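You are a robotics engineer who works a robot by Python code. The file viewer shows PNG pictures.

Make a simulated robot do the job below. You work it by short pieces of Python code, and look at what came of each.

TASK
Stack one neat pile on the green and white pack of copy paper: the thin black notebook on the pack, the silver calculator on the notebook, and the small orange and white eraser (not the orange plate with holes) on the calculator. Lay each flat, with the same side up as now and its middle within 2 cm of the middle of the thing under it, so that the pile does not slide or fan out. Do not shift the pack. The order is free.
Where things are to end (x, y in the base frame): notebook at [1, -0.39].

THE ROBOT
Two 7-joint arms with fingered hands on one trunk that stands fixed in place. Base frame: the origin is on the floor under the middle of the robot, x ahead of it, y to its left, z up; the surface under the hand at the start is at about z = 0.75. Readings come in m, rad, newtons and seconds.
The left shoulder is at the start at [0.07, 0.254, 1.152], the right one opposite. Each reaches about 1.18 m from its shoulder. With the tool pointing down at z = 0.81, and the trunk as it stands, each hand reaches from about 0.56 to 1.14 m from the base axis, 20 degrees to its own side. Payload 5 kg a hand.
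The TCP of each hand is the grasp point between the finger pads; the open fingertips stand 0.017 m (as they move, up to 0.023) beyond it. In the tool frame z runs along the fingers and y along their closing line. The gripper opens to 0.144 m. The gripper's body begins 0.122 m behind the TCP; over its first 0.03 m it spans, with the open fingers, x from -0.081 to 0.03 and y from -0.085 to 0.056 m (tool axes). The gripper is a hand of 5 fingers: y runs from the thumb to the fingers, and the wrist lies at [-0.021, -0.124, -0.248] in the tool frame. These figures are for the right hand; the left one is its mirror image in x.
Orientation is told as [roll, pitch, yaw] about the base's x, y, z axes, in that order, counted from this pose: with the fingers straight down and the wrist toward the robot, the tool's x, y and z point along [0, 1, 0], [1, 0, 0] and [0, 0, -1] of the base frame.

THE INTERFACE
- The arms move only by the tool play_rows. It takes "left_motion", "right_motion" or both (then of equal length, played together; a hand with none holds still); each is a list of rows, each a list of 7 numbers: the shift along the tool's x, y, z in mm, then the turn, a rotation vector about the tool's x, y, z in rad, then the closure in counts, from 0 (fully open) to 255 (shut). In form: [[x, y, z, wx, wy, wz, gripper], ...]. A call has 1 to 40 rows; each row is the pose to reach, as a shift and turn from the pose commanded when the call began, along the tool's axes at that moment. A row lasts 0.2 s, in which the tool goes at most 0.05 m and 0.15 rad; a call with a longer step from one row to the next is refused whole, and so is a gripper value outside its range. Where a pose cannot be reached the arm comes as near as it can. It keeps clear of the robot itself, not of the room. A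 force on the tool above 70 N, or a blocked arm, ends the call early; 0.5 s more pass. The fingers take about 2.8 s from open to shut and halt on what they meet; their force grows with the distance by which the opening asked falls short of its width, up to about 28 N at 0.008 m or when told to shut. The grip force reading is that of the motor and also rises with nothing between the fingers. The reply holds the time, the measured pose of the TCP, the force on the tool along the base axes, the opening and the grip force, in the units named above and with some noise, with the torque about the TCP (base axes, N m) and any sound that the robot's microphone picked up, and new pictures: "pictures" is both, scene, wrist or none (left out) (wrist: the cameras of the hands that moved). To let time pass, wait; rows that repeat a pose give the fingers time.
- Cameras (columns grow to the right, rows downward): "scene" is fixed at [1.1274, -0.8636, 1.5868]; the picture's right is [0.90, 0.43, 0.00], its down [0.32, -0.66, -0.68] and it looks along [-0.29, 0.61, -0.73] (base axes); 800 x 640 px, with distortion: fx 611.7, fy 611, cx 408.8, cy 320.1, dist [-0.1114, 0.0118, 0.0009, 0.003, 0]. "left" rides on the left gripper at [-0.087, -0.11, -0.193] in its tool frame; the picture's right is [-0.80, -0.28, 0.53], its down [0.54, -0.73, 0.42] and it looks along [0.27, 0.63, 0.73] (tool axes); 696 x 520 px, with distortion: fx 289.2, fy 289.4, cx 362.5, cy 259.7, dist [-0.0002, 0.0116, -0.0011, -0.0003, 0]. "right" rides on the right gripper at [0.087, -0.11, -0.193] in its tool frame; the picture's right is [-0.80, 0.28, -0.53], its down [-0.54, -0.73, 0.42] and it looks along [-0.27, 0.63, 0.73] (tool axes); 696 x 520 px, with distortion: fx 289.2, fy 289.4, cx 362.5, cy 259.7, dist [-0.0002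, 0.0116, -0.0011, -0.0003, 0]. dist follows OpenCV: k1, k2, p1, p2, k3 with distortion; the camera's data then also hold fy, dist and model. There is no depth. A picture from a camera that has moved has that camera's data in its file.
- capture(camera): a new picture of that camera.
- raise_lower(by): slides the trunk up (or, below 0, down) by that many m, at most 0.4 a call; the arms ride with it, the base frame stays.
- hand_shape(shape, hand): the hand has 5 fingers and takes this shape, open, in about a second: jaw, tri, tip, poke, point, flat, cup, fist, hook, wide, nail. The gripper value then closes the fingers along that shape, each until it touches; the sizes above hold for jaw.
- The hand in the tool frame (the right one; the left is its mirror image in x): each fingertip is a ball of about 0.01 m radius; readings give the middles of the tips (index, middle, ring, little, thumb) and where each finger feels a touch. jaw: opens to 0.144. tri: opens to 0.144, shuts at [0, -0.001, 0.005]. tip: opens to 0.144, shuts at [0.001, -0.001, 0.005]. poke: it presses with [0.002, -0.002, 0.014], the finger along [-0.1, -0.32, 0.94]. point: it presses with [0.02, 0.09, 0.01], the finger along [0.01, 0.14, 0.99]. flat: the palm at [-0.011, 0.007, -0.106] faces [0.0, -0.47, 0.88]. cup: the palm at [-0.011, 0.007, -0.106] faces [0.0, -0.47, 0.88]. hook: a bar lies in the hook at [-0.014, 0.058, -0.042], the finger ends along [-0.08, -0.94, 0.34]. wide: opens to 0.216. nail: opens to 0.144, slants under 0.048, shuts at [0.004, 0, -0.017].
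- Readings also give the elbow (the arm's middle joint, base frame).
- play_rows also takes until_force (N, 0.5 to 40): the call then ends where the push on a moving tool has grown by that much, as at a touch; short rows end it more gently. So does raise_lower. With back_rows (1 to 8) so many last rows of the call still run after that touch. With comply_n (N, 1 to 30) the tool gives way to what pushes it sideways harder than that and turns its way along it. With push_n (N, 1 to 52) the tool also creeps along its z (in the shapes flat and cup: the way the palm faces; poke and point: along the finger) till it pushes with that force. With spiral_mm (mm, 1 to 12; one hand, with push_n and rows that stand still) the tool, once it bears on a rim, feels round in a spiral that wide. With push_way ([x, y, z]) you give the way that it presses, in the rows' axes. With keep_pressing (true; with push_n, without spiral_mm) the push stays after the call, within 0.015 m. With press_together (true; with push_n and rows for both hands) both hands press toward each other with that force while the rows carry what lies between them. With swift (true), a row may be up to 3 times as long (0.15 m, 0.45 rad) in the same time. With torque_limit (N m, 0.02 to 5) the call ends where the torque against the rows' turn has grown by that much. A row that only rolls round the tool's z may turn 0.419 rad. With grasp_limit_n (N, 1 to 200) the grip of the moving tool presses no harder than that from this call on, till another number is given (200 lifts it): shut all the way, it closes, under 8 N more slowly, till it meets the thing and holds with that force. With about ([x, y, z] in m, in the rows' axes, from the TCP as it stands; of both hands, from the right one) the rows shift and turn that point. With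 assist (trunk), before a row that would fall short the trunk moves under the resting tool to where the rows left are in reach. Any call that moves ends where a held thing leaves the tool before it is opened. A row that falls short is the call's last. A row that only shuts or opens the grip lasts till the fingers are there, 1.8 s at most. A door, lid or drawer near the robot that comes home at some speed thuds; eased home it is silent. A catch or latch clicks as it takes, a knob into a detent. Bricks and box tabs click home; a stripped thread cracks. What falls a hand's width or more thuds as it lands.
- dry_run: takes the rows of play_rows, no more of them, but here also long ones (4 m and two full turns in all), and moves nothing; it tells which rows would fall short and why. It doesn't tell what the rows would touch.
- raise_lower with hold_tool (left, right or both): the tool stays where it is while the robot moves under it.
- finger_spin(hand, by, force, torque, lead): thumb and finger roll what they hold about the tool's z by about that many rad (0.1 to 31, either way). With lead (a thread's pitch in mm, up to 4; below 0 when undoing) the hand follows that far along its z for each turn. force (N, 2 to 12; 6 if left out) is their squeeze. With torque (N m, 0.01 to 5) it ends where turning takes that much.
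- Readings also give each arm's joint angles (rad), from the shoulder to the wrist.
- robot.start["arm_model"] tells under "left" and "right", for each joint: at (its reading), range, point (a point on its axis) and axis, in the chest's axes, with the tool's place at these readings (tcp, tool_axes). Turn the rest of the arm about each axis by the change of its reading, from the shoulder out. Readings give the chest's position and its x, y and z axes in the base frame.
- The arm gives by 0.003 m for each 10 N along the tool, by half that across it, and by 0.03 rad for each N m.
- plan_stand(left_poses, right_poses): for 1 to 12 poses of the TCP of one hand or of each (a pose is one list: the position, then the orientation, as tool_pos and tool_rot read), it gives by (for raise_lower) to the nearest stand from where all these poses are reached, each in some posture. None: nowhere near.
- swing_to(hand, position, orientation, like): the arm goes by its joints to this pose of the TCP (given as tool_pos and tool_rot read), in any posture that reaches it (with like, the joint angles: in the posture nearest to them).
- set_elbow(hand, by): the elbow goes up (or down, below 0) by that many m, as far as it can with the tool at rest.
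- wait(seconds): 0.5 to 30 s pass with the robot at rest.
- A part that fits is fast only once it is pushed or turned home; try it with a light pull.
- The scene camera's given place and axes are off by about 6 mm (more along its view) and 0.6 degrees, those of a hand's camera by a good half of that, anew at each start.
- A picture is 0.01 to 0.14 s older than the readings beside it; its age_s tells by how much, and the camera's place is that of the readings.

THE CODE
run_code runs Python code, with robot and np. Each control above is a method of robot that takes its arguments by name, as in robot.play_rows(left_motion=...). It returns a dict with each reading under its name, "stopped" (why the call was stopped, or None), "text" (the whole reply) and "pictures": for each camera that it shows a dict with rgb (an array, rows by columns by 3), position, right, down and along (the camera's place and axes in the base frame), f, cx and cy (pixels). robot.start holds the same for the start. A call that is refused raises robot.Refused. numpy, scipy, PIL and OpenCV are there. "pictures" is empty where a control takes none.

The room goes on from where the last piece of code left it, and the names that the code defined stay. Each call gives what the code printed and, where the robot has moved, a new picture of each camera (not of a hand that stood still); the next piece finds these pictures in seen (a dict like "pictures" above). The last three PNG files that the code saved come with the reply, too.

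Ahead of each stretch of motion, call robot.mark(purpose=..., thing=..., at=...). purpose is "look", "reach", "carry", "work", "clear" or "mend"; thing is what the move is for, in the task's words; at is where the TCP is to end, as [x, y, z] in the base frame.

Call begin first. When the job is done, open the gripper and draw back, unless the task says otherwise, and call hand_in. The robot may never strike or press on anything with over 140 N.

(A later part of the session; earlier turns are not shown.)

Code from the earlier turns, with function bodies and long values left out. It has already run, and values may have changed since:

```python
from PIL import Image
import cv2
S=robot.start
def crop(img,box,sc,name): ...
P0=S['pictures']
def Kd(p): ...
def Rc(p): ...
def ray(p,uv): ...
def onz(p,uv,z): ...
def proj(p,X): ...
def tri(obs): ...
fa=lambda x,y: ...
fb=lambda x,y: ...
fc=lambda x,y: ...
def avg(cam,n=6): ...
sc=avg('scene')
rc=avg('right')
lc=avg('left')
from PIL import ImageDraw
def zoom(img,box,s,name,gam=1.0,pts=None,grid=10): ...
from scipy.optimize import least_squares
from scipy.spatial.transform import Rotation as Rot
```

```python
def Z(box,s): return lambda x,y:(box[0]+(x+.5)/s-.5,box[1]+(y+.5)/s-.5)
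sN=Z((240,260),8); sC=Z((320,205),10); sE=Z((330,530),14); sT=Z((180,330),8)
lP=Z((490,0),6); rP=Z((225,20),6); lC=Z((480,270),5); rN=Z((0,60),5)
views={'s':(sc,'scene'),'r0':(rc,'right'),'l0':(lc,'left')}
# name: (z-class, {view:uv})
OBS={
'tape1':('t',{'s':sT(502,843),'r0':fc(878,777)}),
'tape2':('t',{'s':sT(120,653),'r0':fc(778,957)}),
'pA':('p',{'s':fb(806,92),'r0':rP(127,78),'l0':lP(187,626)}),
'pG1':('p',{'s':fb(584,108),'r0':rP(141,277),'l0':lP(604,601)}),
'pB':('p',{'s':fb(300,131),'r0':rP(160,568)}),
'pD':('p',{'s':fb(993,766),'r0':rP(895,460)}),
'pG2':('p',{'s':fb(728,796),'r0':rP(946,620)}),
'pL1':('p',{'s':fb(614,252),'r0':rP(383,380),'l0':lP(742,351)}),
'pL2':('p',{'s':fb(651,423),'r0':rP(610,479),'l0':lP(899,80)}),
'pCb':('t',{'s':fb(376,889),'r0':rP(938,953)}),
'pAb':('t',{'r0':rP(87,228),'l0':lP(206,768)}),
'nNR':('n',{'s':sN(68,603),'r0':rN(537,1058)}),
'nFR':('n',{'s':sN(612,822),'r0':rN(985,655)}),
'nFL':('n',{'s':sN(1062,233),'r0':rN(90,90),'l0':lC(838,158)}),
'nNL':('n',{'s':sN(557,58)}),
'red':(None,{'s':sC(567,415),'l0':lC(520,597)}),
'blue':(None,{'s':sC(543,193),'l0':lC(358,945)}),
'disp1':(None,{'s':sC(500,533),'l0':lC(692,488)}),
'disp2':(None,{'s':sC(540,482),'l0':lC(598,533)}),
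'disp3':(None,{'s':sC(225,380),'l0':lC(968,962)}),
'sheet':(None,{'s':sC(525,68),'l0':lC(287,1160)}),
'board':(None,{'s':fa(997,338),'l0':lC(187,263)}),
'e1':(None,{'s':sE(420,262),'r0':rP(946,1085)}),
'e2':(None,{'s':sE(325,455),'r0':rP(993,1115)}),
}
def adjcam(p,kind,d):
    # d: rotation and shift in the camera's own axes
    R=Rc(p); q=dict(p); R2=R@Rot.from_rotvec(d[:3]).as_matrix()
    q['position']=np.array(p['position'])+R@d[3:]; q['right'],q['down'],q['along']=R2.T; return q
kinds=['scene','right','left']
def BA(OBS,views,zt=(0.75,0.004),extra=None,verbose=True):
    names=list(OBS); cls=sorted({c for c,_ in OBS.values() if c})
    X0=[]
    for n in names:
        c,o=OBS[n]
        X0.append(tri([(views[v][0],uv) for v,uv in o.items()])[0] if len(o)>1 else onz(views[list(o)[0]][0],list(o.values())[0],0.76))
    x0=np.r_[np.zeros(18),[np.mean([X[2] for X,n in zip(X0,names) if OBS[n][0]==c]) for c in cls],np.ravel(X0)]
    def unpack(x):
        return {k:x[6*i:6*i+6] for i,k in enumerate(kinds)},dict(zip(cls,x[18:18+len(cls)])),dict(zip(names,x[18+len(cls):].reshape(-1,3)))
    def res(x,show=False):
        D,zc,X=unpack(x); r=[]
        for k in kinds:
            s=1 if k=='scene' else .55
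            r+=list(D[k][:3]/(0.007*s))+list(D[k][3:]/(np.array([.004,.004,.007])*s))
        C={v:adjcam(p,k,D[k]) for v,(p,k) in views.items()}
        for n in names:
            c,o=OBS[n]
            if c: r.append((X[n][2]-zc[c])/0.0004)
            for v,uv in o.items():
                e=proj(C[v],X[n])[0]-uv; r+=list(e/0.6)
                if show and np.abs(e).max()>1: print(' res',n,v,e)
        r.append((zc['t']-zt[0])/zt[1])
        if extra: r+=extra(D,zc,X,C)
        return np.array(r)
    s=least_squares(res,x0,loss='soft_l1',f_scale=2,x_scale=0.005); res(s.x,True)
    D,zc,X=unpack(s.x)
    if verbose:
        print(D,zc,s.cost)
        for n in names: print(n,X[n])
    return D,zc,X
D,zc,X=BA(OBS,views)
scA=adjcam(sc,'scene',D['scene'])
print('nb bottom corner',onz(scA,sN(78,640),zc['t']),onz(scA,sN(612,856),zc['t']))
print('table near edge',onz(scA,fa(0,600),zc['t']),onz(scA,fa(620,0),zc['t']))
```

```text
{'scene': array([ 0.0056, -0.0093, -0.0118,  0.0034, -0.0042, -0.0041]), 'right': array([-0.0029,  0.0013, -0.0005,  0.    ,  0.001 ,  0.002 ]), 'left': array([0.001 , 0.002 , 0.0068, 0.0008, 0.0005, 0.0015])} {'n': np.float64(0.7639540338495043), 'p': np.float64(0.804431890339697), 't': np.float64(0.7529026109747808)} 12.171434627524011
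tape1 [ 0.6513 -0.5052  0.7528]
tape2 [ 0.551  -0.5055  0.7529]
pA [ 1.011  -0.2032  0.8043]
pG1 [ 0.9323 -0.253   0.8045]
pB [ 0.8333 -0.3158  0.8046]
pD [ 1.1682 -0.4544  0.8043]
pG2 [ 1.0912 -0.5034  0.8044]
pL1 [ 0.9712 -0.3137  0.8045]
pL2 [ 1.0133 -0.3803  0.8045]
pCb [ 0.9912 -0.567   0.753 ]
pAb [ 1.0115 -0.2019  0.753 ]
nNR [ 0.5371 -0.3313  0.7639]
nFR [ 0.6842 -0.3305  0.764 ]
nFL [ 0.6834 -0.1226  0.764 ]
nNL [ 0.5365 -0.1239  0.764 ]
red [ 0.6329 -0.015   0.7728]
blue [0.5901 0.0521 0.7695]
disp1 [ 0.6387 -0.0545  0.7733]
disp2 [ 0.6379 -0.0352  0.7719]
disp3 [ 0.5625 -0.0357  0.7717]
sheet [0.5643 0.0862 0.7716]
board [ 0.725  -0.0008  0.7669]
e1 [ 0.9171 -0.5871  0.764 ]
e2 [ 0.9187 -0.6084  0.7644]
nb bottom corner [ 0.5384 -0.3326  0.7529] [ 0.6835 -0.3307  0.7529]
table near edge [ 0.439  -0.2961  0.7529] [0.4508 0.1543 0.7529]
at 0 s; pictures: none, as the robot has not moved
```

```python
R0=np.array([[0,1,0],[1,0,0],[0,0,-1.]]).T
def RR(rpy): return Rot.from_euler('xyz',rpy).as_matrix()@R0
def rpy_of(R): return Rot.from_matrix(R@R0.T).as_euler('xyz')
last=S
cur=dict(p=np.array(S['right_tool_pos']),R=RR(S['right_tool_rot']),g=0)
def row(p,R,g,base=None):
    b=base or cur
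    return [float(v) for v in np.r_[b['R'].T@(np.array(p)-b['p'])*1000,Rot.from_matrix(b['R'].T@R).as_rotvec(),g]]
yw=np.radians(32.2)
poses=[[0.61,-0.227,0.768,0,0,0],[1.0,-0.386,0.87,0,0,yw],[1.0,-0.386,0.82,0,0,yw],[0.60,0.0,0.77,0,0,0],[1.0,-0.386,0.90,0,0,yw],[0.93,-0.6,0.77,0,0,np.pi/2],[0.93,-0.6,0.77,0,0,-np.pi/2]]
for q in poses:
    try:
        print(q,robot.plan_stand(right_poses=[q])['text'])
        print('   ',robot.dry_run(right_motion=[row(q[:3],RR(q[3:]),0)])['text'])
    except Exception as e: print(q,'ERR',e)
```

```text
[0.61, -0.227, 0.768, 0, 0, 0] by: 0.0
    every row is in reach
right fingertips at the last pose, as now bent (base frame): [[0.689, -0.216, 0.765], [0.69, -0.241, 0.764], [0.691, -0.264, 0.77], [0.688, -0.286, 0.796], [0.525, -0.225, 0.767]]
[1.0, -0.386, 0.87, 0, 0, np.float64(0.5619960191421741)] by: None
    every row is in reach
right fingertips at the last pose, as now bent (base frame): [[1.062, -0.334, 0.867], [1.076, -0.354, 0.866], [1.089, -0.373, 0.872], [1.099, -0.393, 0.898], [0.928, -0.429, 0.869]]
[1.0, -0.386, 0.82, 0, 0, np.float64(0.5619960191421741)] by: None
    every row is in reach
right fingertips at the last pose, as now bent (base frame): [[1.062, -0.334, 0.817], [1.076, -0.354, 0.816], [1.089, -0.373, 0.822], [1.099, -0.393, 0.848], [0.928, -0.429, 0.819]]
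[0.6, 0.0, 0.77, 0, 0, 0] by: 0.0
    every row is in reach
right fingertips at the last pose, as now bent (base frame): [[0.679, 0.011, 0.767], [0.68, -0.014, 0.766], [0.681, -0.037, 0.772], [0.678, -0.059, 0.798], [0.515, 0.002, 0.769]]
[1.0, -0.386, 0.9, 0, 0, np.float64(0.5619960191421741)] by: None
    every row is in reach
right fingertips at the last pose, as now bent (base frame): [[1.062, -0.334, 0.897], [1.076, -0.354, 0.896], [1.089, -0.373, 0.902], [1.099, -0.393, 0.928], [0.928, -0.429, 0.899]]
[0.93, -0.6, 0.77, 0, 0, 1.5707963267948966] by: None
    right hand would fall short: row 1 (row 1: the arm is stretched; short by 0.081 m and 0.279 rad; no clear posture reaches the last pose from here; with assist the robot looks for a place from which the rows are in reach)
right fingertips at the last pose, as now bent (base frame): [[0.919, -0.517, 0.767], [0.944, -0.516, 0.766], [0.967, -0.515, 0.772], [0.989, -0.518, 0.798], [0.928, -0.681, 0.769]]
[0.93, -0.6, 0.77, 0, 0, -1.5707963267948966] by: None
    every row is in reach
right fingertips at the last pose, as now bent (base frame): [[0.937, -0.679, 0.767], [0.912, -0.68, 0.766], [0.889, -0.681, 0.772], [0.867, -0.678, 0.798], [0.928, -0.515, 0.769]]
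at 0 s; pictures: scene
```

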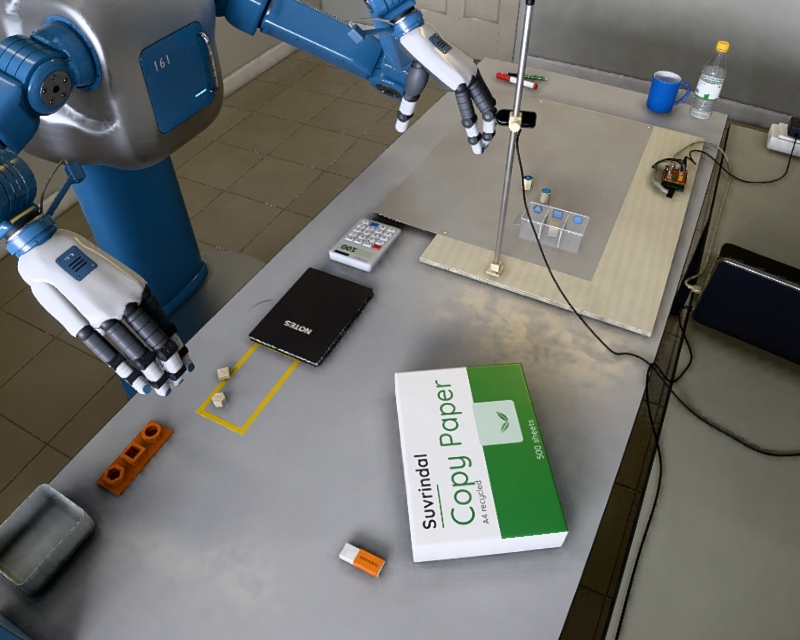

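```python
from scipy.spatial.transform import Slerp
from scipy.interpolate import CubicSpline, PchipInterpolator
def show(r,h='right'):
    for k,v in r.items():
        if k in('text','pictures','arm_model','chest axes') or k.startswith('left' if h=='right' else 'right'): continue
        print(k,':',v)
def path(wps,g=None,vmax=0.042,wmax=0.12,n=None,gspan=(0,1)):
    """wps: list of (p,R) after the current pose; smooth, eased."""
    Ps=np.array([cur['p']]+[np.array(w[0],float) for w in wps]); Rs=[cur['R']]+[w[1] for w in wps]
    rv=np.array([Rot.from_matrix(R@Rs[0].T).as_rotvec() for R in Rs])
    seg=np.maximum(np.linalg.norm(np.diff(Ps,axis=0),axis=1)/vmax,np.linalg.norm(np.diff(rv,axis=0),axis=1)/wmax)+1e-6
    s=np.r_[0,np.cumsum(seg)]; L=s[-1]
    fp=PchipInterpolator(s,Ps); fr=PchipInterpolator(s,rv)
    N=n or max(3,int(np.ceil(L))+2)
    while True:
        v=np.minimum(1,np.minimum(np.arange(1,N+1),np.arange(N,0,-1))/3.); u=np.cumsum(v)/v.sum()
        pp=fp(u*L); rr=fr(u*L)
        dp=np.linalg.norm(np.diff(np.r_[Ps[:1],pp],axis=0),axis=1).max(); dr=np.linalg.norm(np.diff(np.r_[rv[:1],rr],axis=0),axis=1).max()
        if dp<=min(0.048,vmax*1.12) and dr<=min(0.145,wmax*1.15): break
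        N+=1
    g1=cur['g'] if g is None else g
    out=[]
    for i in range(N):
        t=np.clip(((i+1)/N-gspan[0])/(gspan[1]-gspan[0]),0,1)
        out.append((pp[i],Rot.from_rotvec(rr[i]).as_matrix()@Rs[0],cur['g']+(g1-cur['g'])*t))
    return out
def rows_of(tr): return [row(p,R,round(g)) for p,R,g in tr]
def play(tr,**kw):
    global last
    r=robot.play_rows(right_motion=rows_of(tr),**kw); last=r
    if r['stopped'] or 'push_n' in kw:
        cur.update(p=np.array(r['right_tool_pos']),R=tr[-1][1],g=tr[-1][2])
    else: cur.update(p=np.array(tr[-1][0]),R=tr[-1][1],g=tr[-1][2])
    show(r); return r
def tips(r):
    return np.array(r['right_tool_pos'])+np.array(r['right_fingertips'])@RR(r['right_tool_rot']).T
for x in (1.01,1.02,1.03):
    print(x,robot.dry_run(right_motion=[row([x,-0.386,0.82],RR([0,0,yw]),0)])['text'][:160])
robot.mark(purpose='reach',thing='thin black notebook',at=[0.611,-0.225,0.768])
r=robot.hand_shape(shape='wide',hand='right'); print(r['right_opening'],r['right_fingertips'])
tr=path([([0.598,-0.29,0.90],RR([0,0,0])),([0.611,-0.225,0.825],RR([0,0,0]))],g=52)
r=play(tr)
```

```text
1.01 every row is in reach
right fingertips at the last pose, as now bent (base frame): [[1.072, -0.334, 0.817], [1.086, -0.354, 0.816], [1.099, -0.373, 0.822], [1.1
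1.02 every row is in reach
right fingertips at the last pose, as now bent (base frame): [[1.082, -0.334, 0.817], [1.096, -0.354, 0.816], [1.109, -0.373, 0.822], [1.1
1.03 every row is in reach
right fingertips at the last pose, as now bent (base frame): [[1.092, -0.334, 0.817], [1.106, -0.354, 0.816], [1.119, -0.373, 0.822], [1.1
0.2124 [[0.0085, 0.1158, -0.0224], [-0.0155, 0.1132, -0.0196], [-0.0387, 0.1177, -0.0277], [-0.0645, 0.1055, -0.0493], [-0.0012, -0.1192, -0.0216]]
stopped : None
time : 4.8
right_tool_pos : [0.612, -0.2236, 0.8268]
right_tool_rot : [0.001, 0.0, 0.0]
right_contact_force : [-0.5, 0.0, 0.0]
right_ft_torque : [0.03, 0.01, 0.03]
right_opening : 0.1724
right_gripper_force : 0.1
right_shape : wide
right_fingertips : [[0.0089, 0.0962, -0.0041], [-0.0165, 0.0961, -0.0026], [-0.0394, 0.0962, -0.0091], [-0.0619, 0.0943, -0.0372], [0.0002, -0.0966, -0.0059]]
right_joint angles : [-0.946, 2.332, 0.625, 2.335, 0.777, -0.951, 1.801]
right_elbow : [0.3614, -0.5794, 1.3232]
right joints allow a turn about the tool's z of : [1.047, -0.873]
trunk travel left (down, up) : [-0.25, 0.69]
chest position : [0.0059, -0.0011, 1.1515]
at 5 s; pictures: scene, right
```

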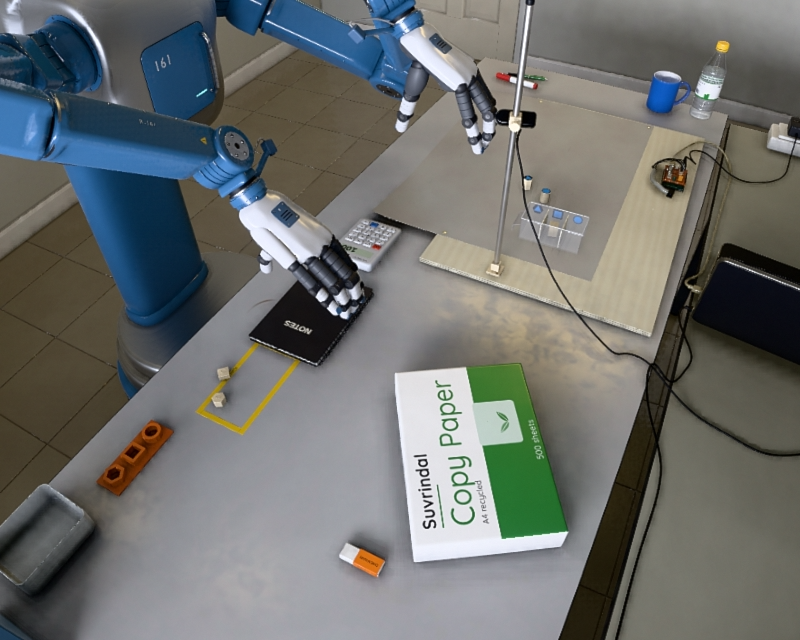

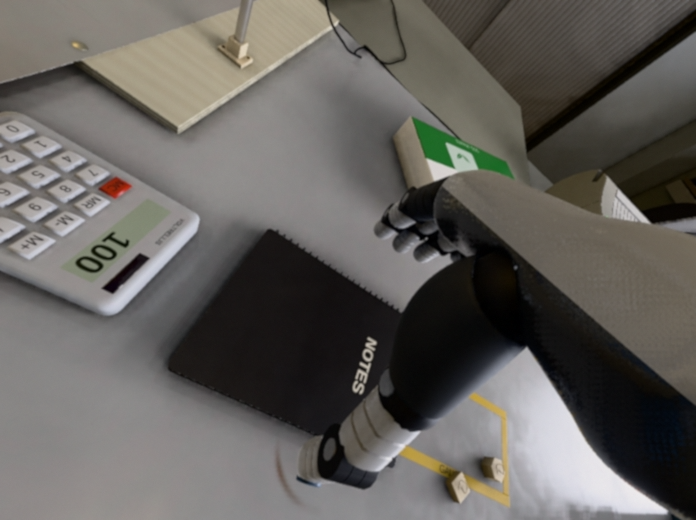

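```python
r1=avg('right',4)
zoom(r1['rgb'],(150,210,420,450),4,'a.png',0.6)
zoom(r1['rgb'],(0,90,220,330),5,'b.png',1.0)
zoom(r1['rgb'],(380,100,540,520),3,'c.png',1.0)
print(r1['position'])
```

```text
[ 0.5033 -0.1374  1.0199]
at 5 s; pictures: a.png, b.png, c.png
```

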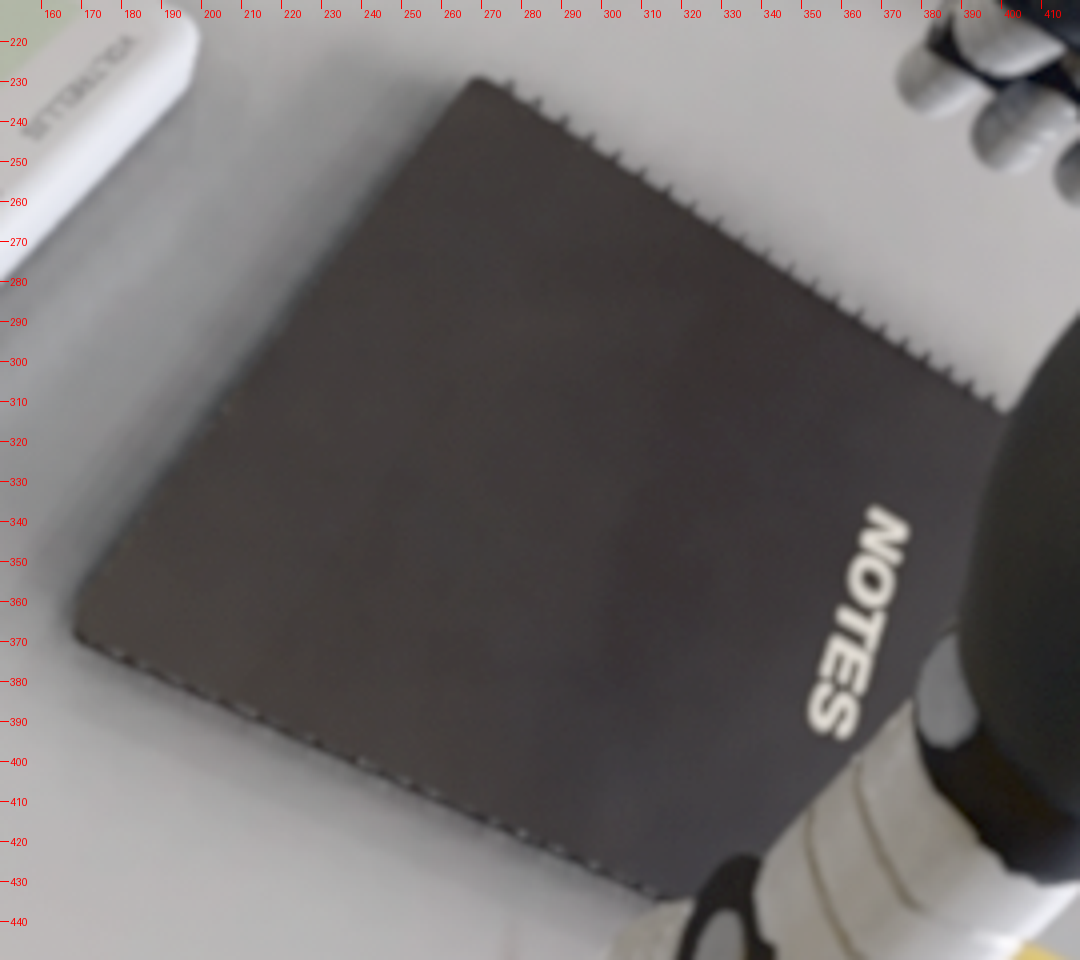

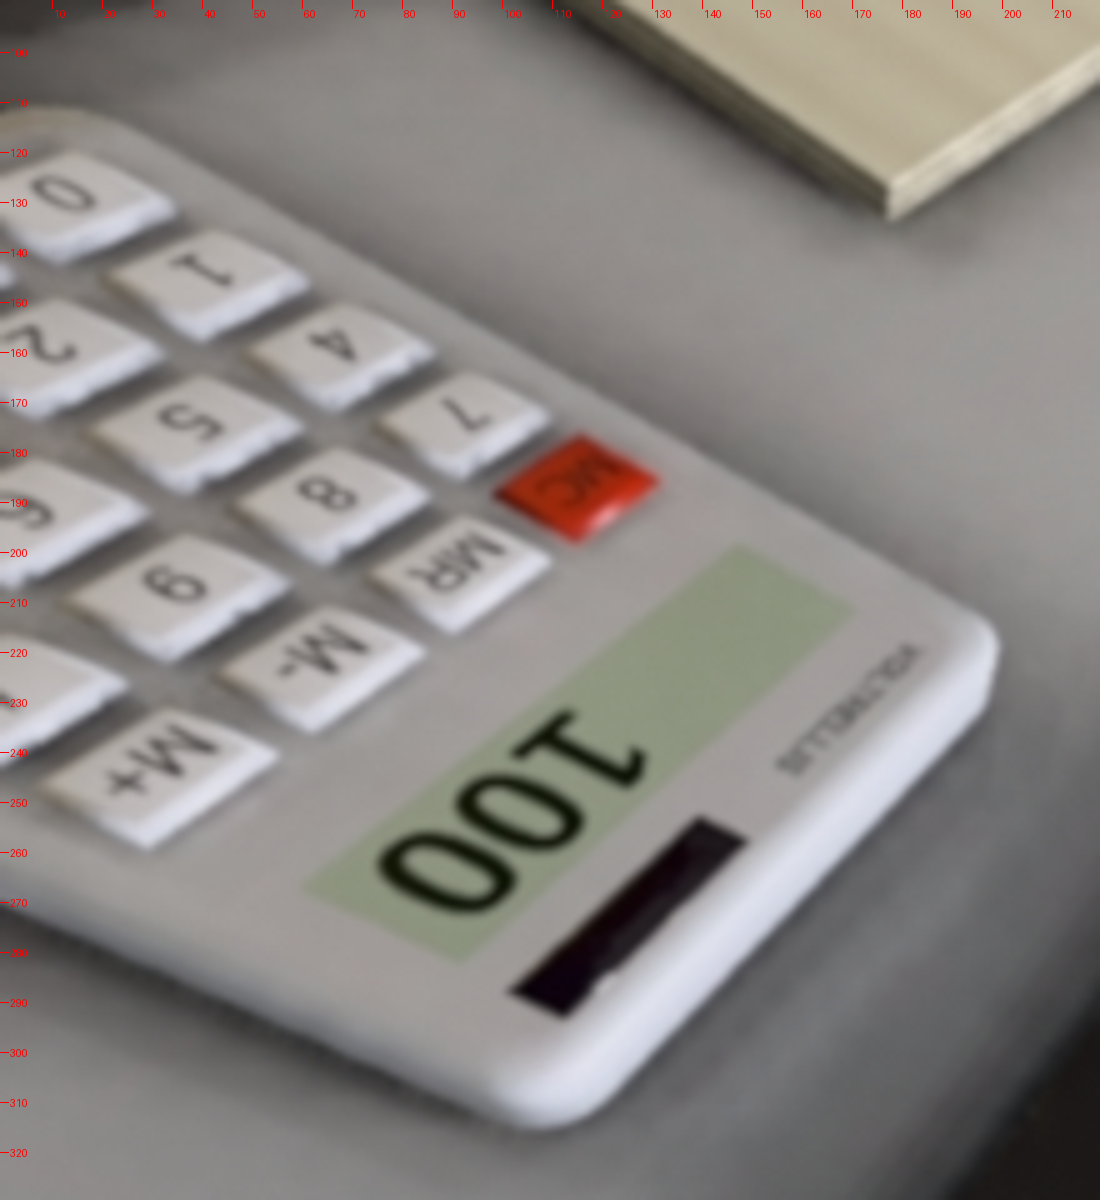

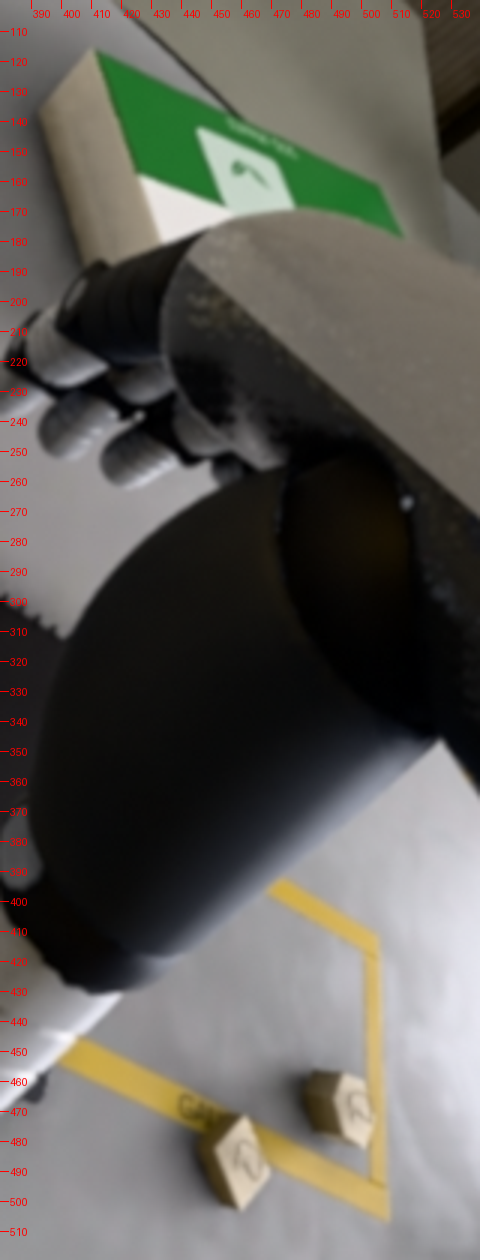

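```python
a1=Z((150,210),4); b1=Z((0,90),5); c1=Z((380,100),3)
views['r1']=(r1,'right')
add={'nFL':a1(478,72),'nNL':a1(60,622),'red':b1(578,485),'disp1':b1(858,610),'disp2':b1(741,541),'disp3':b1(298,887),'board':b1(890,186),
'pA':c1(95,48),'pG1':c1(137,173),'pD':c1(380,184),'pAb':c1(38,113),'tape1':c1(380,936),'tape2':c1(391,1222)}
for k,v in add.items(): OBS[k][1]['r1']=v
OBS['disp4']=(None,{'s':sC(183,428),'r1':b1(461,965)})
OBS['sol']=(None,{'l0':lC(940,703),'r1':b1(700,815)})
OBS['k0']=(None,{'l0':lC(220,727),'r1':b1(62,192)})
OBS['k8']=(None,{'l0':lC(518,740),'r1':b1(328,495)})
OBS['k9']=(None,{'l0':lC(607,858),'r1':b1(175,584)})
D,zc,X=BA(OBS,views)
r1A=adjcam(r1,'right',D['right']); scA=adjcam(sc,'scene',D['scene']); lcA=adjcam(lc,'left',D['left'])
print('tips in image',proj(r1A,tips(last)))
```

```text
{'scene': array([ 0.007 , -0.0094, -0.0101,  0.0027, -0.0025, -0.0035]), 'right': array([-0.0051,  0.0037,  0.0003, -0.0006,  0.0006,  0.0011]), 'left': array([0.0018, 0.0032, 0.0079, 0.001 , 0.0001, 0.0008])} {'n': np.float64(0.7648099563169034), 'p': np.float64(0.8049675694617953), 't': np.float64(0.7531144185078776)} 19.32736052401687
tape1 [ 0.6503 -0.5055  0.753 ]
tape2 [ 0.5506 -0.5055  0.7531]
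pA [ 1.0103 -0.205   0.8048]
pG1 [ 0.9317 -0.2542  0.805 ]
pB [ 0.8327 -0.3168  0.8051]
pD [ 1.167  -0.4559  0.8049]
pG2 [ 1.0901 -0.5047  0.805 ]
pL1 [ 0.9705 -0.3151  0.805 ]
pL2 [ 1.0124 -0.3818  0.805 ]
pCb [ 0.9901 -0.5679  0.7532]
pAb [ 1.0111 -0.2039  0.7532]
nNR [ 0.5367 -0.3316  0.7648]
nFR [ 0.6836 -0.3312  0.7648]
nFL [ 0.6833 -0.1239  0.7649]
nNL [ 0.5368 -0.1227  0.7648]
red [ 0.6323 -0.0154  0.7725]
blue [0.59   0.0513 0.7703]
disp1 [ 0.6381 -0.0552  0.7732]
disp2 [ 0.6377 -0.0361  0.7731]
disp3 [ 0.5623 -0.0362  0.7734]
sheet [0.5642 0.0855 0.7725]
board [ 0.7244 -0.0013  0.7675]
e1 [ 0.9161 -0.588   0.7647]
e2 [ 0.9177 -0.6093  0.7652]
disp4 [ 0.5624 -0.0553  0.773 ]
sol [ 0.5947 -0.0619  0.7741]
k0 [0.6323 0.0521 0.7705]
k8 [0.611  0.0017 0.7722]
k9 [0.5896 0.0014 0.773 ]
tips in image [[381.4055 230.0879]
 [399.9462 245.0882]
 [421.001  254.536 ]
 [457.753  256.0728]
 [314.4618 459.6769]]
at 5 s; pictures: none, as the robot has not moved
```

```python
cur['p']=np.array(last['right_tool_pos'])
Rg=RR([0,-0.014,0])
r=play(path([([0.6108,-0.2255,0.770],Rg)],g=61,vmax=0.02,gspan=(0,0.6)))
print(tips(r))
tr=[(cur['p']-[0,0,0.0015*i],Rg,61) for i in range(1,10)]
r=play(tr,until_force=2.5)
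print(tips(r))
```

```text
stopped : None
time : 6.2
right_tool_pos : [0.6104, -0.2259, 0.7703]
right_tool_rot : [0.0, -0.013, 0.002]
right_contact_force : [-0.3, 0.7, 0.9]
right_ft_torque : [0.01, 0.02, 0.01]
right_opening : 0.1649
right_gripper_force : 0.1
right_shape : wide
right_fingertips : [[0.009, 0.0921, -0.0012], [-0.0163, 0.0924, -0.0003], [-0.0391, 0.0933, -0.0065], [-0.0614, 0.0896, -0.033], [0.0005, -0.0925, -0.0035]]
right_joint angles : [-1.087, 2.335, 0.623, 2.313, 0.6, -0.976, 1.894]
right_elbow : [0.3834, -0.5779, 1.2845]
right joints allow a turn about the tool's z of : [0.698, -2.443]
trunk travel left (down, up) : [-0.25, 0.69]
chest position : [0.0059, -0.0014, 1.1515]
[[ 0.7025 -0.2167  0.7727]
 [ 0.7028 -0.242   0.7718]
 [ 0.7037 -0.2648  0.778 ]
 [ 0.6997 -0.2871  0.8045]
 [ 0.5179 -0.2256  0.7726]]
stopped : stopped in row 9 (right hand): the force on the tool changed by as much as was asked; the commanded pose now lies on the row's line, as far along as the tool got
time : 8.7
right_tool_pos : [0.6085, -0.2258, 0.7601]
right_tool_rot : [0.0, -0.015, 0.002]
right_contact_force : [-0.2, 0.4, 1.7]
right_ft_torque : [-0.04, -0.1, 0.0]
right_opening : 0.1643
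right_gripper_force : 0.0
right_shape : wide
right_fingertips : [[0.009, 0.0921, -0.0012], [-0.0163, 0.0924, -0.0003], [-0.0391, 0.0933, -0.0065], [-0.0614, 0.0896, -0.033], [-0.0001, -0.0936, -0.0028]]
right_touch : [None, [-0.0109, 0.096, 0.0107], None, None, None]
right_joint angles : [-1.115, 2.339, 0.625, 2.309, 0.569, -0.984, 1.911]
right_elbow : [0.388, -0.579, 1.2737]
right joints allow a turn about the tool's z of : [0.524, -2.443]
trunk travel left (down, up) : [-0.25, 0.69]
chest position : [0.0058, -0.0012, 1.1515]
stopped in row 9 (right hand) : the force on the tool changed by as much as was asked; the commanded pose now lies on the row's line, as far along as the tool got
[[ 0.7006 -0.2166  0.7627]
 [ 0.7009 -0.2419  0.7618]
 [ 0.7018 -0.2647  0.768 ]
 [ 0.6977 -0.287   0.7944]
 [ 0.5149 -0.2261  0.7615]]
at 9 s; pictures: scene, right
```

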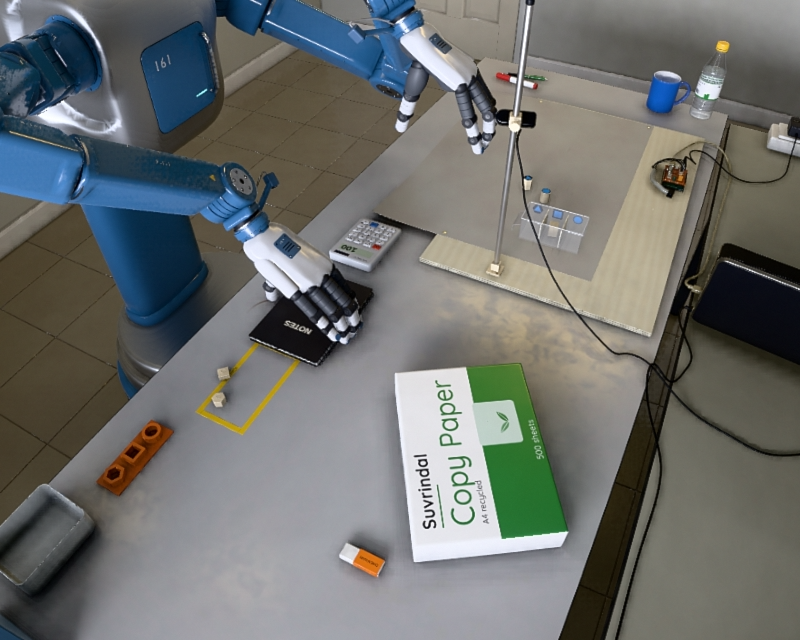

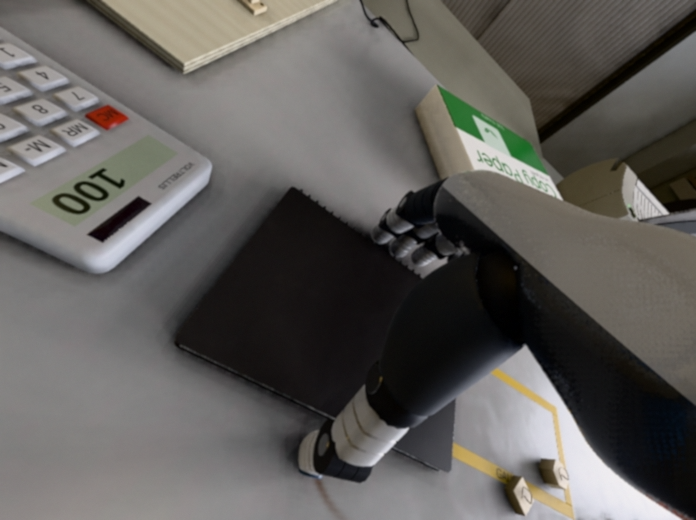

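```python
p0=cur['p'].copy()
tr=[]
for g,dz,dx in [(66,.0014,.0005),(71,.0027,.001),(76,.0038,.0015),(81,.0047,.0015),(87,.0050,.0015),(94,.0050,.0015),(102,.0050,.0015),(102,.0050,.0015),(102,.0050,.0015)]:
    tr.append((p0+[dx,0,dz],Rg,g))
r=play(tr,grasp_limit_n=20)
print(tips(r))
```

```text
stopped : None
time : 11.1
right_tool_pos : [0.6088, -0.226, 0.7622]
right_tool_rot : [0.002, -0.009, 0.0]
right_contact_force : [-0.4, 0.2, -1.9]
right_mean force : [-0.27, 0.23, -0.84]
right_ft_torque : [0.03, 0.19, -0.07]
right_opening : 0.1564
right_gripper_force : 20.1
right_shape : wide
right_fingertips : [[0.0079, 0.0877, 0.0011], [-0.0155, 0.0881, 0.0013], [-0.0396, 0.0865, -0.002], [-0.061, 0.0816, -0.0277], [-0.0002, -0.0835, 0.0009]]
right_touch : [[0.0091, 0.0793, 0.0005], [-0.0157, 0.0801, 0.0009], [-0.0395, 0.079, 0.0008], None, [-0.0001, -0.0756, 0.0004]]
right_joint angles : [-1.103, 2.34, 0.625, 2.306, 0.593, -0.974, 1.899]
right_elbow : [0.3874, -0.5761, 1.2793]
right joints allow a turn about the tool's z of : [0.698, -2.443]
trunk travel left (down, up) : [-0.25, 0.69]
chest position : [0.006, -0.0012, 1.1515]
[[ 0.6965 -0.2181  0.7619]
 [ 0.6969 -0.2415  0.7617]
 [ 0.6953 -0.2656  0.7649]
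 [ 0.6901 -0.2871  0.7905]
 [ 0.5253 -0.2262  0.7605]]
at 11 s; pictures: scene, right
```

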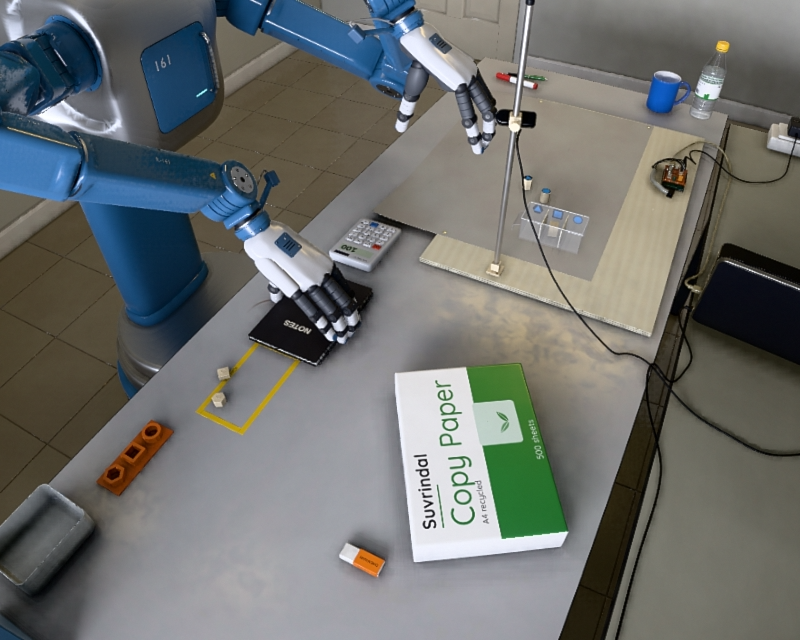

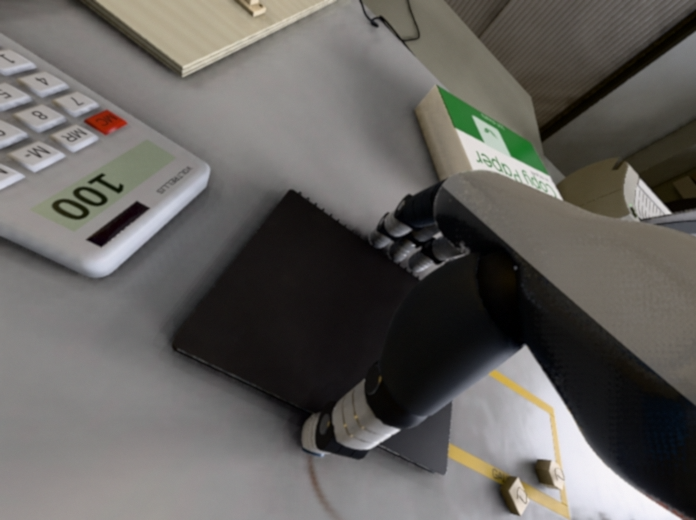

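```python
rg=avg('right',3)
robot.mark(purpose='carry',thing='thin black notebook',at=[1.0,-0.387,0.815])
cur['p']=np.array(last['right_tool_pos']); cur['R']=RR([0,-0.012,0])
p0=cur['p'].copy()
r=play([(p0+[0,0,dz],cur['R'],102) for dz in (.003,.008,.016,.026)],pictures='wrist')
print(tips(r))
ok=r['stopped'] is None and r['right_opening']>0.152 and r['right_gripper_force']>12 and r['right_touch'][4] is not None and abs(r['right_touch'][4][2])<0.004 and abs(r['right_touch'][1][2])<0.004
print(ok)
if ok:
    pt=-0.012
    tr=path([([0.68,-0.255,0.85],RR([0,pt,yw*0.2])),([0.92,-0.355,0.862],RR([0,pt,yw*0.85])),([1.0,-0.387,0.834],RR([0,pt,yw]))],vmax=0.032)
    d=robot.dry_run(right_motion=rows_of(tr))['text']; print(len(tr),d)
    if d.startswith('every'): r=play(tr)
```

```text
stopped : None
time : 12.4
right_tool_pos : [0.6097, -0.226, 0.7896]
right_tool_rot : [0.003, -0.014, 0.001]
right_contact_force : [0.5, 0.6, -3.6]
right_ft_torque : [0.01, 0.05, 0.01]
right_opening : 0.1561
right_gripper_force : 20.3
right_shape : wide
right_fingertips : [[0.0095, 0.0886, 0.0007], [-0.0148, 0.0884, 0.0014], [-0.038, 0.0881, -0.0021], [-0.061, 0.0816, -0.0277], [-0.0002, -0.0835, 0.0009]]
right_touch : [[0.0089, 0.0811, 0.0001], [-0.0154, 0.0809, 0.0013], [-0.0374, 0.0809, 0.0001], None, [0.0009, -0.0733, 0.0009]]
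right_joint angles : [-1.04, 2.33, 0.625, 2.328, 0.649, -0.974, 1.868]
right_elbow : [0.3764, -0.5783, 1.2979]
right joints allow a turn about the tool's z of : [0.873, -2.618]
trunk travel left (down, up) : [-0.25, 0.69]
chest position : [0.006, -0.0013, 1.1515]
[[ 0.6983 -0.2164  0.7902]
 [ 0.6981 -0.2407  0.7894]
 [ 0.6978 -0.2639  0.7928]
 [ 0.691  -0.287   0.8183]
 [ 0.5262 -0.2263  0.7875]]
True
17 right hand would fall short: row 15, 16, 17 (row 15: joint 1, 2 at its end (1 is at the shoulder); short by 0.032 m and 0.035 rad; another posture of the arm reaches the last pose; with assist the robot looks for a place from which the rows are in reach)
right fingertips at the last pose, as now bent (base frame): [[1.07, -0.332, 0.837], [1.083, -0.352, 0.837], [1.095, -0.372, 0.84], [1.102, -0.394, 0.866], [0.931, -0.431, 0.834]]
at 12 s; pictures: scene, right
```

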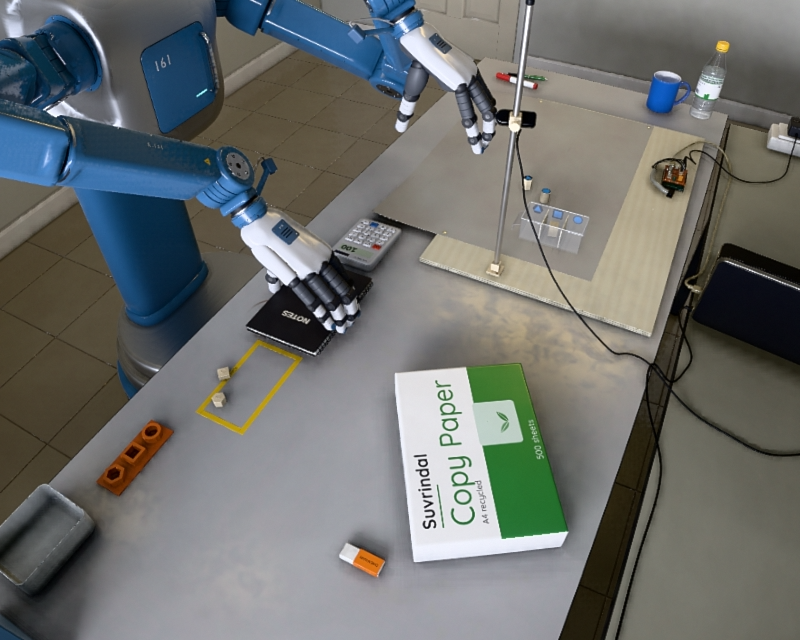

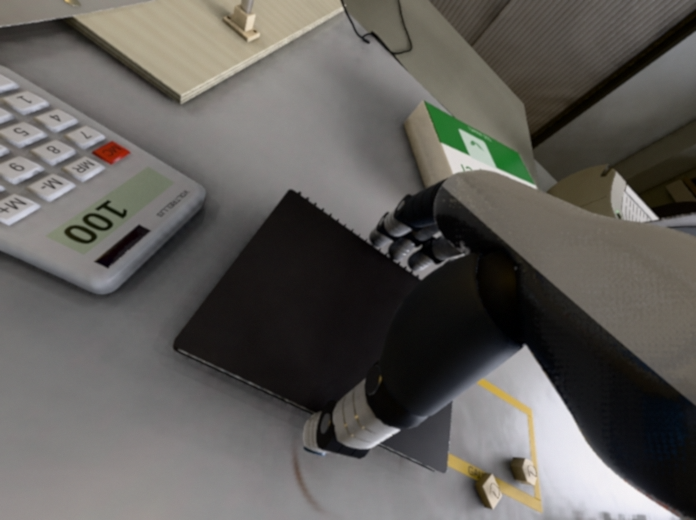

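```python
AM=S['arm_model']['right']
lo,hi=np.array(AM['range']).T
def fk(q,chest=None):
    chest=np.array(last['chest position']) if chest is None else chest
    R=np.eye(3); t=np.zeros(3); pts=[]
    for i in range(7):
        p=np.array(AM['point'][i]); a=np.array(AM['axis'][i]); a=a/np.linalg.norm(a)
        pts.append(R@p+t+chest)
        Ri=Rot.from_rotvec(a*(q[i]-AM['at'][i])).as_matrix()
        t=R@(p-Ri@p)+t; R=R@Ri
    CA=np.array(S['chest axes']).T
    return CA@(R@np.array(AM['tcp'])+t)+chest,CA@R@np.array(AM['tool_axes']).T,pts
q=np.array(last['right_joint angles']); print(fk(q)[0],rpy_of(fk(q)[1]),fk(q)[2][3])
def ik(p,R,q0,fix=None,chest=None):
    def f(q):
        P,Rq,_=fk(q,chest); r=np.r_[(P-p)*10,Rot.from_matrix(Rq@R.T).as_rotvec()*2,(q-q0)*0.002]
        if fix: r=np.r_[r,(q[fix[0]]-fix[1])*1.0]
        return r
    s=least_squares(f,np.clip(q0,lo+.02,hi-.02),bounds=(lo+.01,hi-.01)); P,Rq,pts=fk(s.x,chest)
    return s.x,np.linalg.norm(P-p),pts[3]
rng=np.random.default_rng(0)
def family(p,R,n=25,chest=None):
    out=[]
    for i in range(n):
        q0=rng.uniform(lo,hi); qq,e,el=ik(np.array(p),R,q0,chest=chest)
        if e<0.002: out.append((qq,el))
    for qq,el in sorted(out,key=lambda a:a[0][0]): print(np.round(qq,2),np.round(el,2))
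print('here'); family(cur['p'],cur['R'],40)
print('pack'); family([1.0,-0.387,0.815],RR([0,0,yw]),40)
for tgt in ([1.0,-0.387,0.834],[1.0,-0.387,0.815]):
    print(robot.dry_run(right_motion=[row(tgt,RR([0,-0.012,yw]),102)])['text'][:300])
```

```text
[ 0.6069 -0.2242  0.7941] [-0.0001 -0.0208  0.0002] [ 0.3753 -0.5777  1.3007]
here
[-1.14  2.26  0.74  2.31  0.67 -1.03  1.76] [ 0.37 -0.6   1.26]
[-1.11  2.28  0.7   2.31  0.66 -1.    1.8 ] [ 0.37 -0.59  1.28]
[-0.89  2.56  0.38  2.31  0.56 -0.81  2.15] [ 0.4  -0.5   1.38]
[ 0.22 -0.23  0.11  2.32 -0.17 -1.85 -0.25] [ 0.21 -0.15  0.72]
[ 0.24  0.29 -0.18  2.32  0.2  -1.84  0.34] [ 0.21 -0.38  0.73]
[ 0.25 -0.39  0.21  2.32 -0.27 -1.81 -0.42] [ 0.21 -0.08  0.74]
[ 0.37  0.65 -0.44  2.32 -2.72  1.72 -2.42] [ 0.24 -0.52  0.81]
[ 0.45  0.76 -0.56  2.32 -2.66  1.66 -2.29] [ 0.25 -0.56  0.85]
[ 0.46  0.78 -0.58  2.32  0.49 -1.65  0.87] [ 0.25 -0.57  0.86]
[ 0.84  1.   -1.05  2.32 -2.53  1.46 -1.97] [ 0.29 -0.63  0.98]
[ 0.9   1.02 -1.12  2.32  0.62 -1.44  1.2 ] [ 0.29 -0.64  1.  ]
[ 0.97  1.04 -1.21  2.32 -2.51  1.42 -1.91] [ 0.3  -0.64  1.02]
[ 1.05  1.05 -1.29  2.32  0.64 -1.39  1.27] [ 0.3  -0.64  1.03]
[ 1.13  1.06 -1.38  2.32  0.65 -1.36  1.3 ] [ 0.31 -0.64  1.05]
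[ 1.25  1.07 -1.52  2.32 -2.48  1.33 -1.79] [ 0.32 -0.65  1.07]
[ 1.26  1.07 -1.54  2.32  0.66 -1.32  1.36] [ 0.32 -0.65  1.08]
[ 1.39  1.06 -1.68  2.32  0.67 -1.28  1.41] [ 0.32 -0.65  1.1 ]
[ 1.69  1.02 -2.03  2.32 -2.46  1.18 -1.59] [ 0.34 -0.63  1.17]
[ 1.74  1.01 -2.08  2.32 -2.46  1.16 -1.56] [ 0.35 -0.63  1.18]
[ 2.05  0.84 -2.47  2.32  0.66 -0.99  1.82] [ 0.37 -0.59  1.28]
pack
[ 1.11  0.25  0.05  0.71  0.52 -1.37 -0.77] [ 0.49 -0.37  0.99]
[ 1.11  0.25  0.06  0.71  0.51 -1.38 -0.78] [ 0.49 -0.37  0.99]
[ 1.12  0.34 -0.19  0.71  0.74 -1.32 -0.7 ] [ 0.49 -0.4   0.99]
[ 1.13  0.17  0.28  0.71  0.31 -1.41 -0.86] [ 0.5  -0.34  0.99]
[ 1.13  0.38 -0.33  0.71  0.87 -1.28 -0.66] [ 0.48 -0.42  1.  ]
[ 1.14  0.41 -0.42  0.71 -2.2   1.26  2.5 ] [ 0.48 -0.43  1.  ]
[ 1.17  0.07  0.59  0.71  0.01 -1.43 -0.98] [ 0.51 -0.3   1.  ]
[ 1.21  0.5  -0.75  0.71 -1.93  1.16  2.56] [ 0.48 -0.46  1.03]
[ 1.24  0.53 -0.88  0.71  1.32 -1.11 -0.57] [ 0.47 -0.47  1.04]
[ 1.25 -0.01  0.91  0.71  2.85  1.41  2.04] [ 0.52 -0.27  1.03]
[ 1.26  0.54 -0.94  0.71 -1.76  1.09  2.58] [ 0.47 -0.47  1.05]
[ 1.29 -0.04  1.06  0.71  2.71  1.39  1.98] [ 0.53 -0.26  1.04]
[ 1.48 -0.09  1.63  0.71  2.21  1.26  1.82] [ 0.54 -0.25  1.11]
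[ 1.48  0.6  -1.63  0.71  1.95 -0.88 -0.59] [ 0.48 -0.49  1.12]
[ 1.5   0.59 -1.68  0.71  1.99 -0.87 -0.6 ] [ 0.48 -0.49  1.12]
[ 1.54  0.59 -1.78  0.71 -1.06  0.84  2.53] [ 0.48 -0.48  1.13]
[ 1.63  0.56 -2.05  0.71 -0.78  0.77  2.45] [ 0.48 -0.48  1.16]
[ 1.63 -0.05  2.07  0.71  1.81  1.11  1.74] [ 0.54 -0.26  1.17]
[ 1.67 -0.02  2.18  0.71  1.7   1.07  1.73] [ 0.54 -0.27  1.18]
[ 1.71  0.51 -2.34  0.71 -0.46  0.71  2.34] [ 0.49 -0.46  1.19]
[ 1.75  0.47 -2.5   0.71 -0.25  0.69  2.26] [ 0.5  -0.45  1.2 ]
[1.75 0.06 2.53 0.71 1.35 0.93 1.74] [ 0.53 -0.3   1.21]
[1.76 0.07 2.56 0.71 1.32 0.92 1.74] [ 0.53 -0.3   1.21]
[ 1.76  0.46 -2.56  0.71 -0.18  0.69  2.23] [ 0.5  -0.44  1.21]
right hand would fall short: row 1 (row 1: joint 1, 2 at its end (1 is at the shoulder); short by 0.076 m and 0.105 rad; another posture of the arm reaches the last pose; with assist the robot looks for a place from which the rows are in reach)
right fingertips at the last pose, as now bent (base fr
right hand would fall short: row 1 (row 1: joint 1, 2 at its end (1 is at the shoulder); short by 0.086 m and 0.122 rad; another posture of the arm reaches the last pose; with assist the robot looks for a place from which the rows are in reach)
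right fingertips at the last pose, as now bent (base fr
at 12 s; pictures: scene
```

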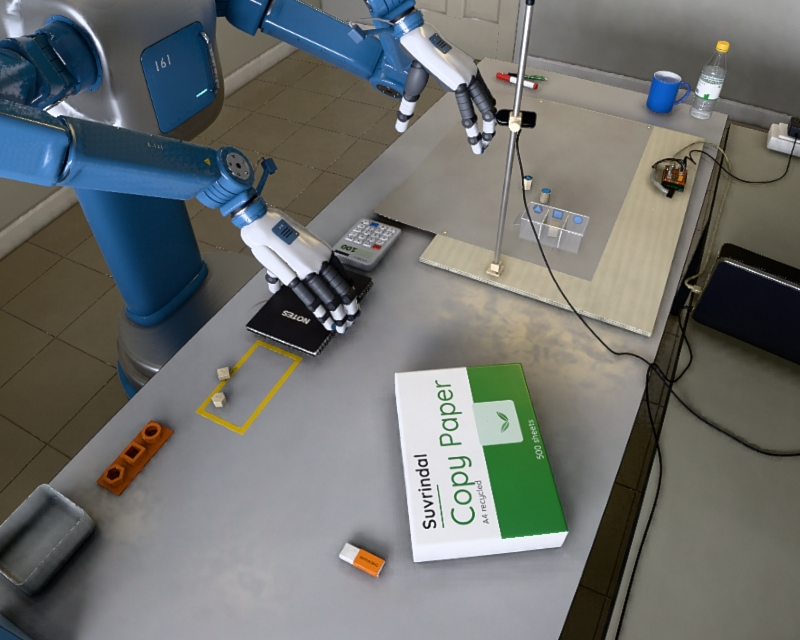

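```python
for dz in (0,-0.1,-0.18,-0.25):
    for y_ in (yw,0):
        qq,e,el=ik(np.array([1.0,-0.387,0.815]),RR([0,0,y_]),q,chest=np.array(last['chest position'])+[0,0,dz])
        print(dz,round(y_,2),qq,round(e,3))
import time
t0=time.time()
for via,vy in [([0.60,-0.42,0.88],0),([0.58,-0.48,0.88],0),([0.56,-0.52,0.90],0),([0.54,-0.54,0.95],0),([0.60,-0.56,0.90],0),([0.62,-0.62,0.90],0),([0.55,-0.42,0.88],0),([0.52,-0.45,0.90],0.3),([0.55,-0.40,0.90],0.56),([0.52,-0.5,0.86],0)]:
    tr=path([(via,RR([0,pt,vy])),([0.92,-0.40,0.87],RR([0,pt,yw*0.85])),([1.0,-0.387,0.834],RR([0,pt,yw]))],vmax=0.036)
    d=robot.dry_run(right_motion=rows_of(tr))['text']; print(via,vy,len(tr),d.split('\n')[0][:200])
print(time.time()-t0)
```

```text
0 0.56 [-1.1419  2.5556  0.4577  1.2096  2.8523 -0.2678 -0.8048] 0.05
0 0 [-1.1419  2.5556  0.5028  1.2807  1.61   -0.2803  0.8474] 0.042
-0.1 0.56 [-1.1419  2.5556  0.5995  1.0359  2.7211 -0.5436 -0.7094] 0.021
-0.1 0 [-1.1419  2.5556  0.6879  1.1327  1.8872 -0.544   0.4803] 0.012
-0.18 0.56 [-1.1419  2.5556  0.7612  0.9111  2.5611 -0.7545 -0.617 ] 0.012
-0.18 0 [-1.1419  2.5556  0.8622  1.0219  1.895  -0.7642  0.3699] 0.002
-0.25 0.56 [-1.1419  2.5556  0.9289  0.8212  2.4135 -0.9117 -0.5555] 0.009
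-0.25 0 [-1.1419  2.5556  1.028   0.942   1.837  -0.9286  0.3191] 0.001
[0.6, -0.42, 0.88] 0 24 right hand would fall short: row 22, 23, 24 (row 22: joint 1, 2 at its end (1 is at the shoulder); short by 0.03 m and 0.035 rad; another posture of the arm reaches the last pose; with assist the robo
[0.58, -0.48, 0.88] 0 29 right hand would fall short: row 26, 27, 28, 29 (row 26: joint 1, 2 at its end (1 is at the shoulder); short by 0.005 m and 0.0 rad; another posture of the arm reaches the last pose; with assist the r
[0.56, -0.52, 0.9] 0 33 right hand would fall short: row 30, 31, 32, 33 (row 30: joint 1, 2 at its end (1 is at the shoulder); short by 0.007 m and 0.0 rad; another posture of the arm reaches the last pose; with assist the r
[0.54, -0.54, 0.95] 0 37 right hand would fall short: row 34, 35, 36, 37 (row 34: joint 1, 2 at its end (1 is at the shoulder); short by 0.01 m and 0.017 rad; another posture of the arm reaches the last pose; with assist the 
[0.6, -0.56, 0.9] 0 35 right hand would fall short: row 32, 33, 34, 35 (row 32: joint 1, 2 at its end (1 is at the shoulder); short by 0.01 m and 0.017 rad; another posture of the arm reaches the last pose; with assist the 
[0.62, -0.62, 0.9] 0 40 right hand would fall short: row 37, 38, 39, 40 (row 37: joint 1, 2 at its end (1 is at the shoulder); short by 0.013 m and 0.017 rad; another posture of the arm reaches the last pose; with assist the
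[0.55, -0.42, 0.88] 0 27 right hand would fall short: row 24, 25, 26, 27 (row 24: joint 1, 2 at its end (1 is at the shoulder); short by 0.004 m and 0.0 rad; another posture of the arm reaches the last pose; with assist the r
[0.52, -0.45, 0.9] 0.3 31 right hand would fall short: row 28, 29, 30, 31 (row 28: joint 1, 2 at its end (1 is at the shoulder); short by 0.006 m and 0.0 rad; another posture of the arm reaches the last pose; with assist the r
[0.55, -0.4, 0.9] 0.56 27 right hand would fall short: row 24, 25, 26, 27 (row 24: joint 1, 2 at its end (1 is at the shoulder); short by 0.003 m and 0.0 rad; another posture of the arm reaches the last pose; with assist the r
[0.52, -0.5, 0.86] 0 33 right hand would fall short: row 30, 31, 32, 33 (row 30: joint 1, 2 at its end (1 is at the shoulder); short by 0.005 m and 0.0 rad; another posture of the arm reaches the last pose; with assist the r
3.2987241744995117
at 12 s; pictures: scene
```

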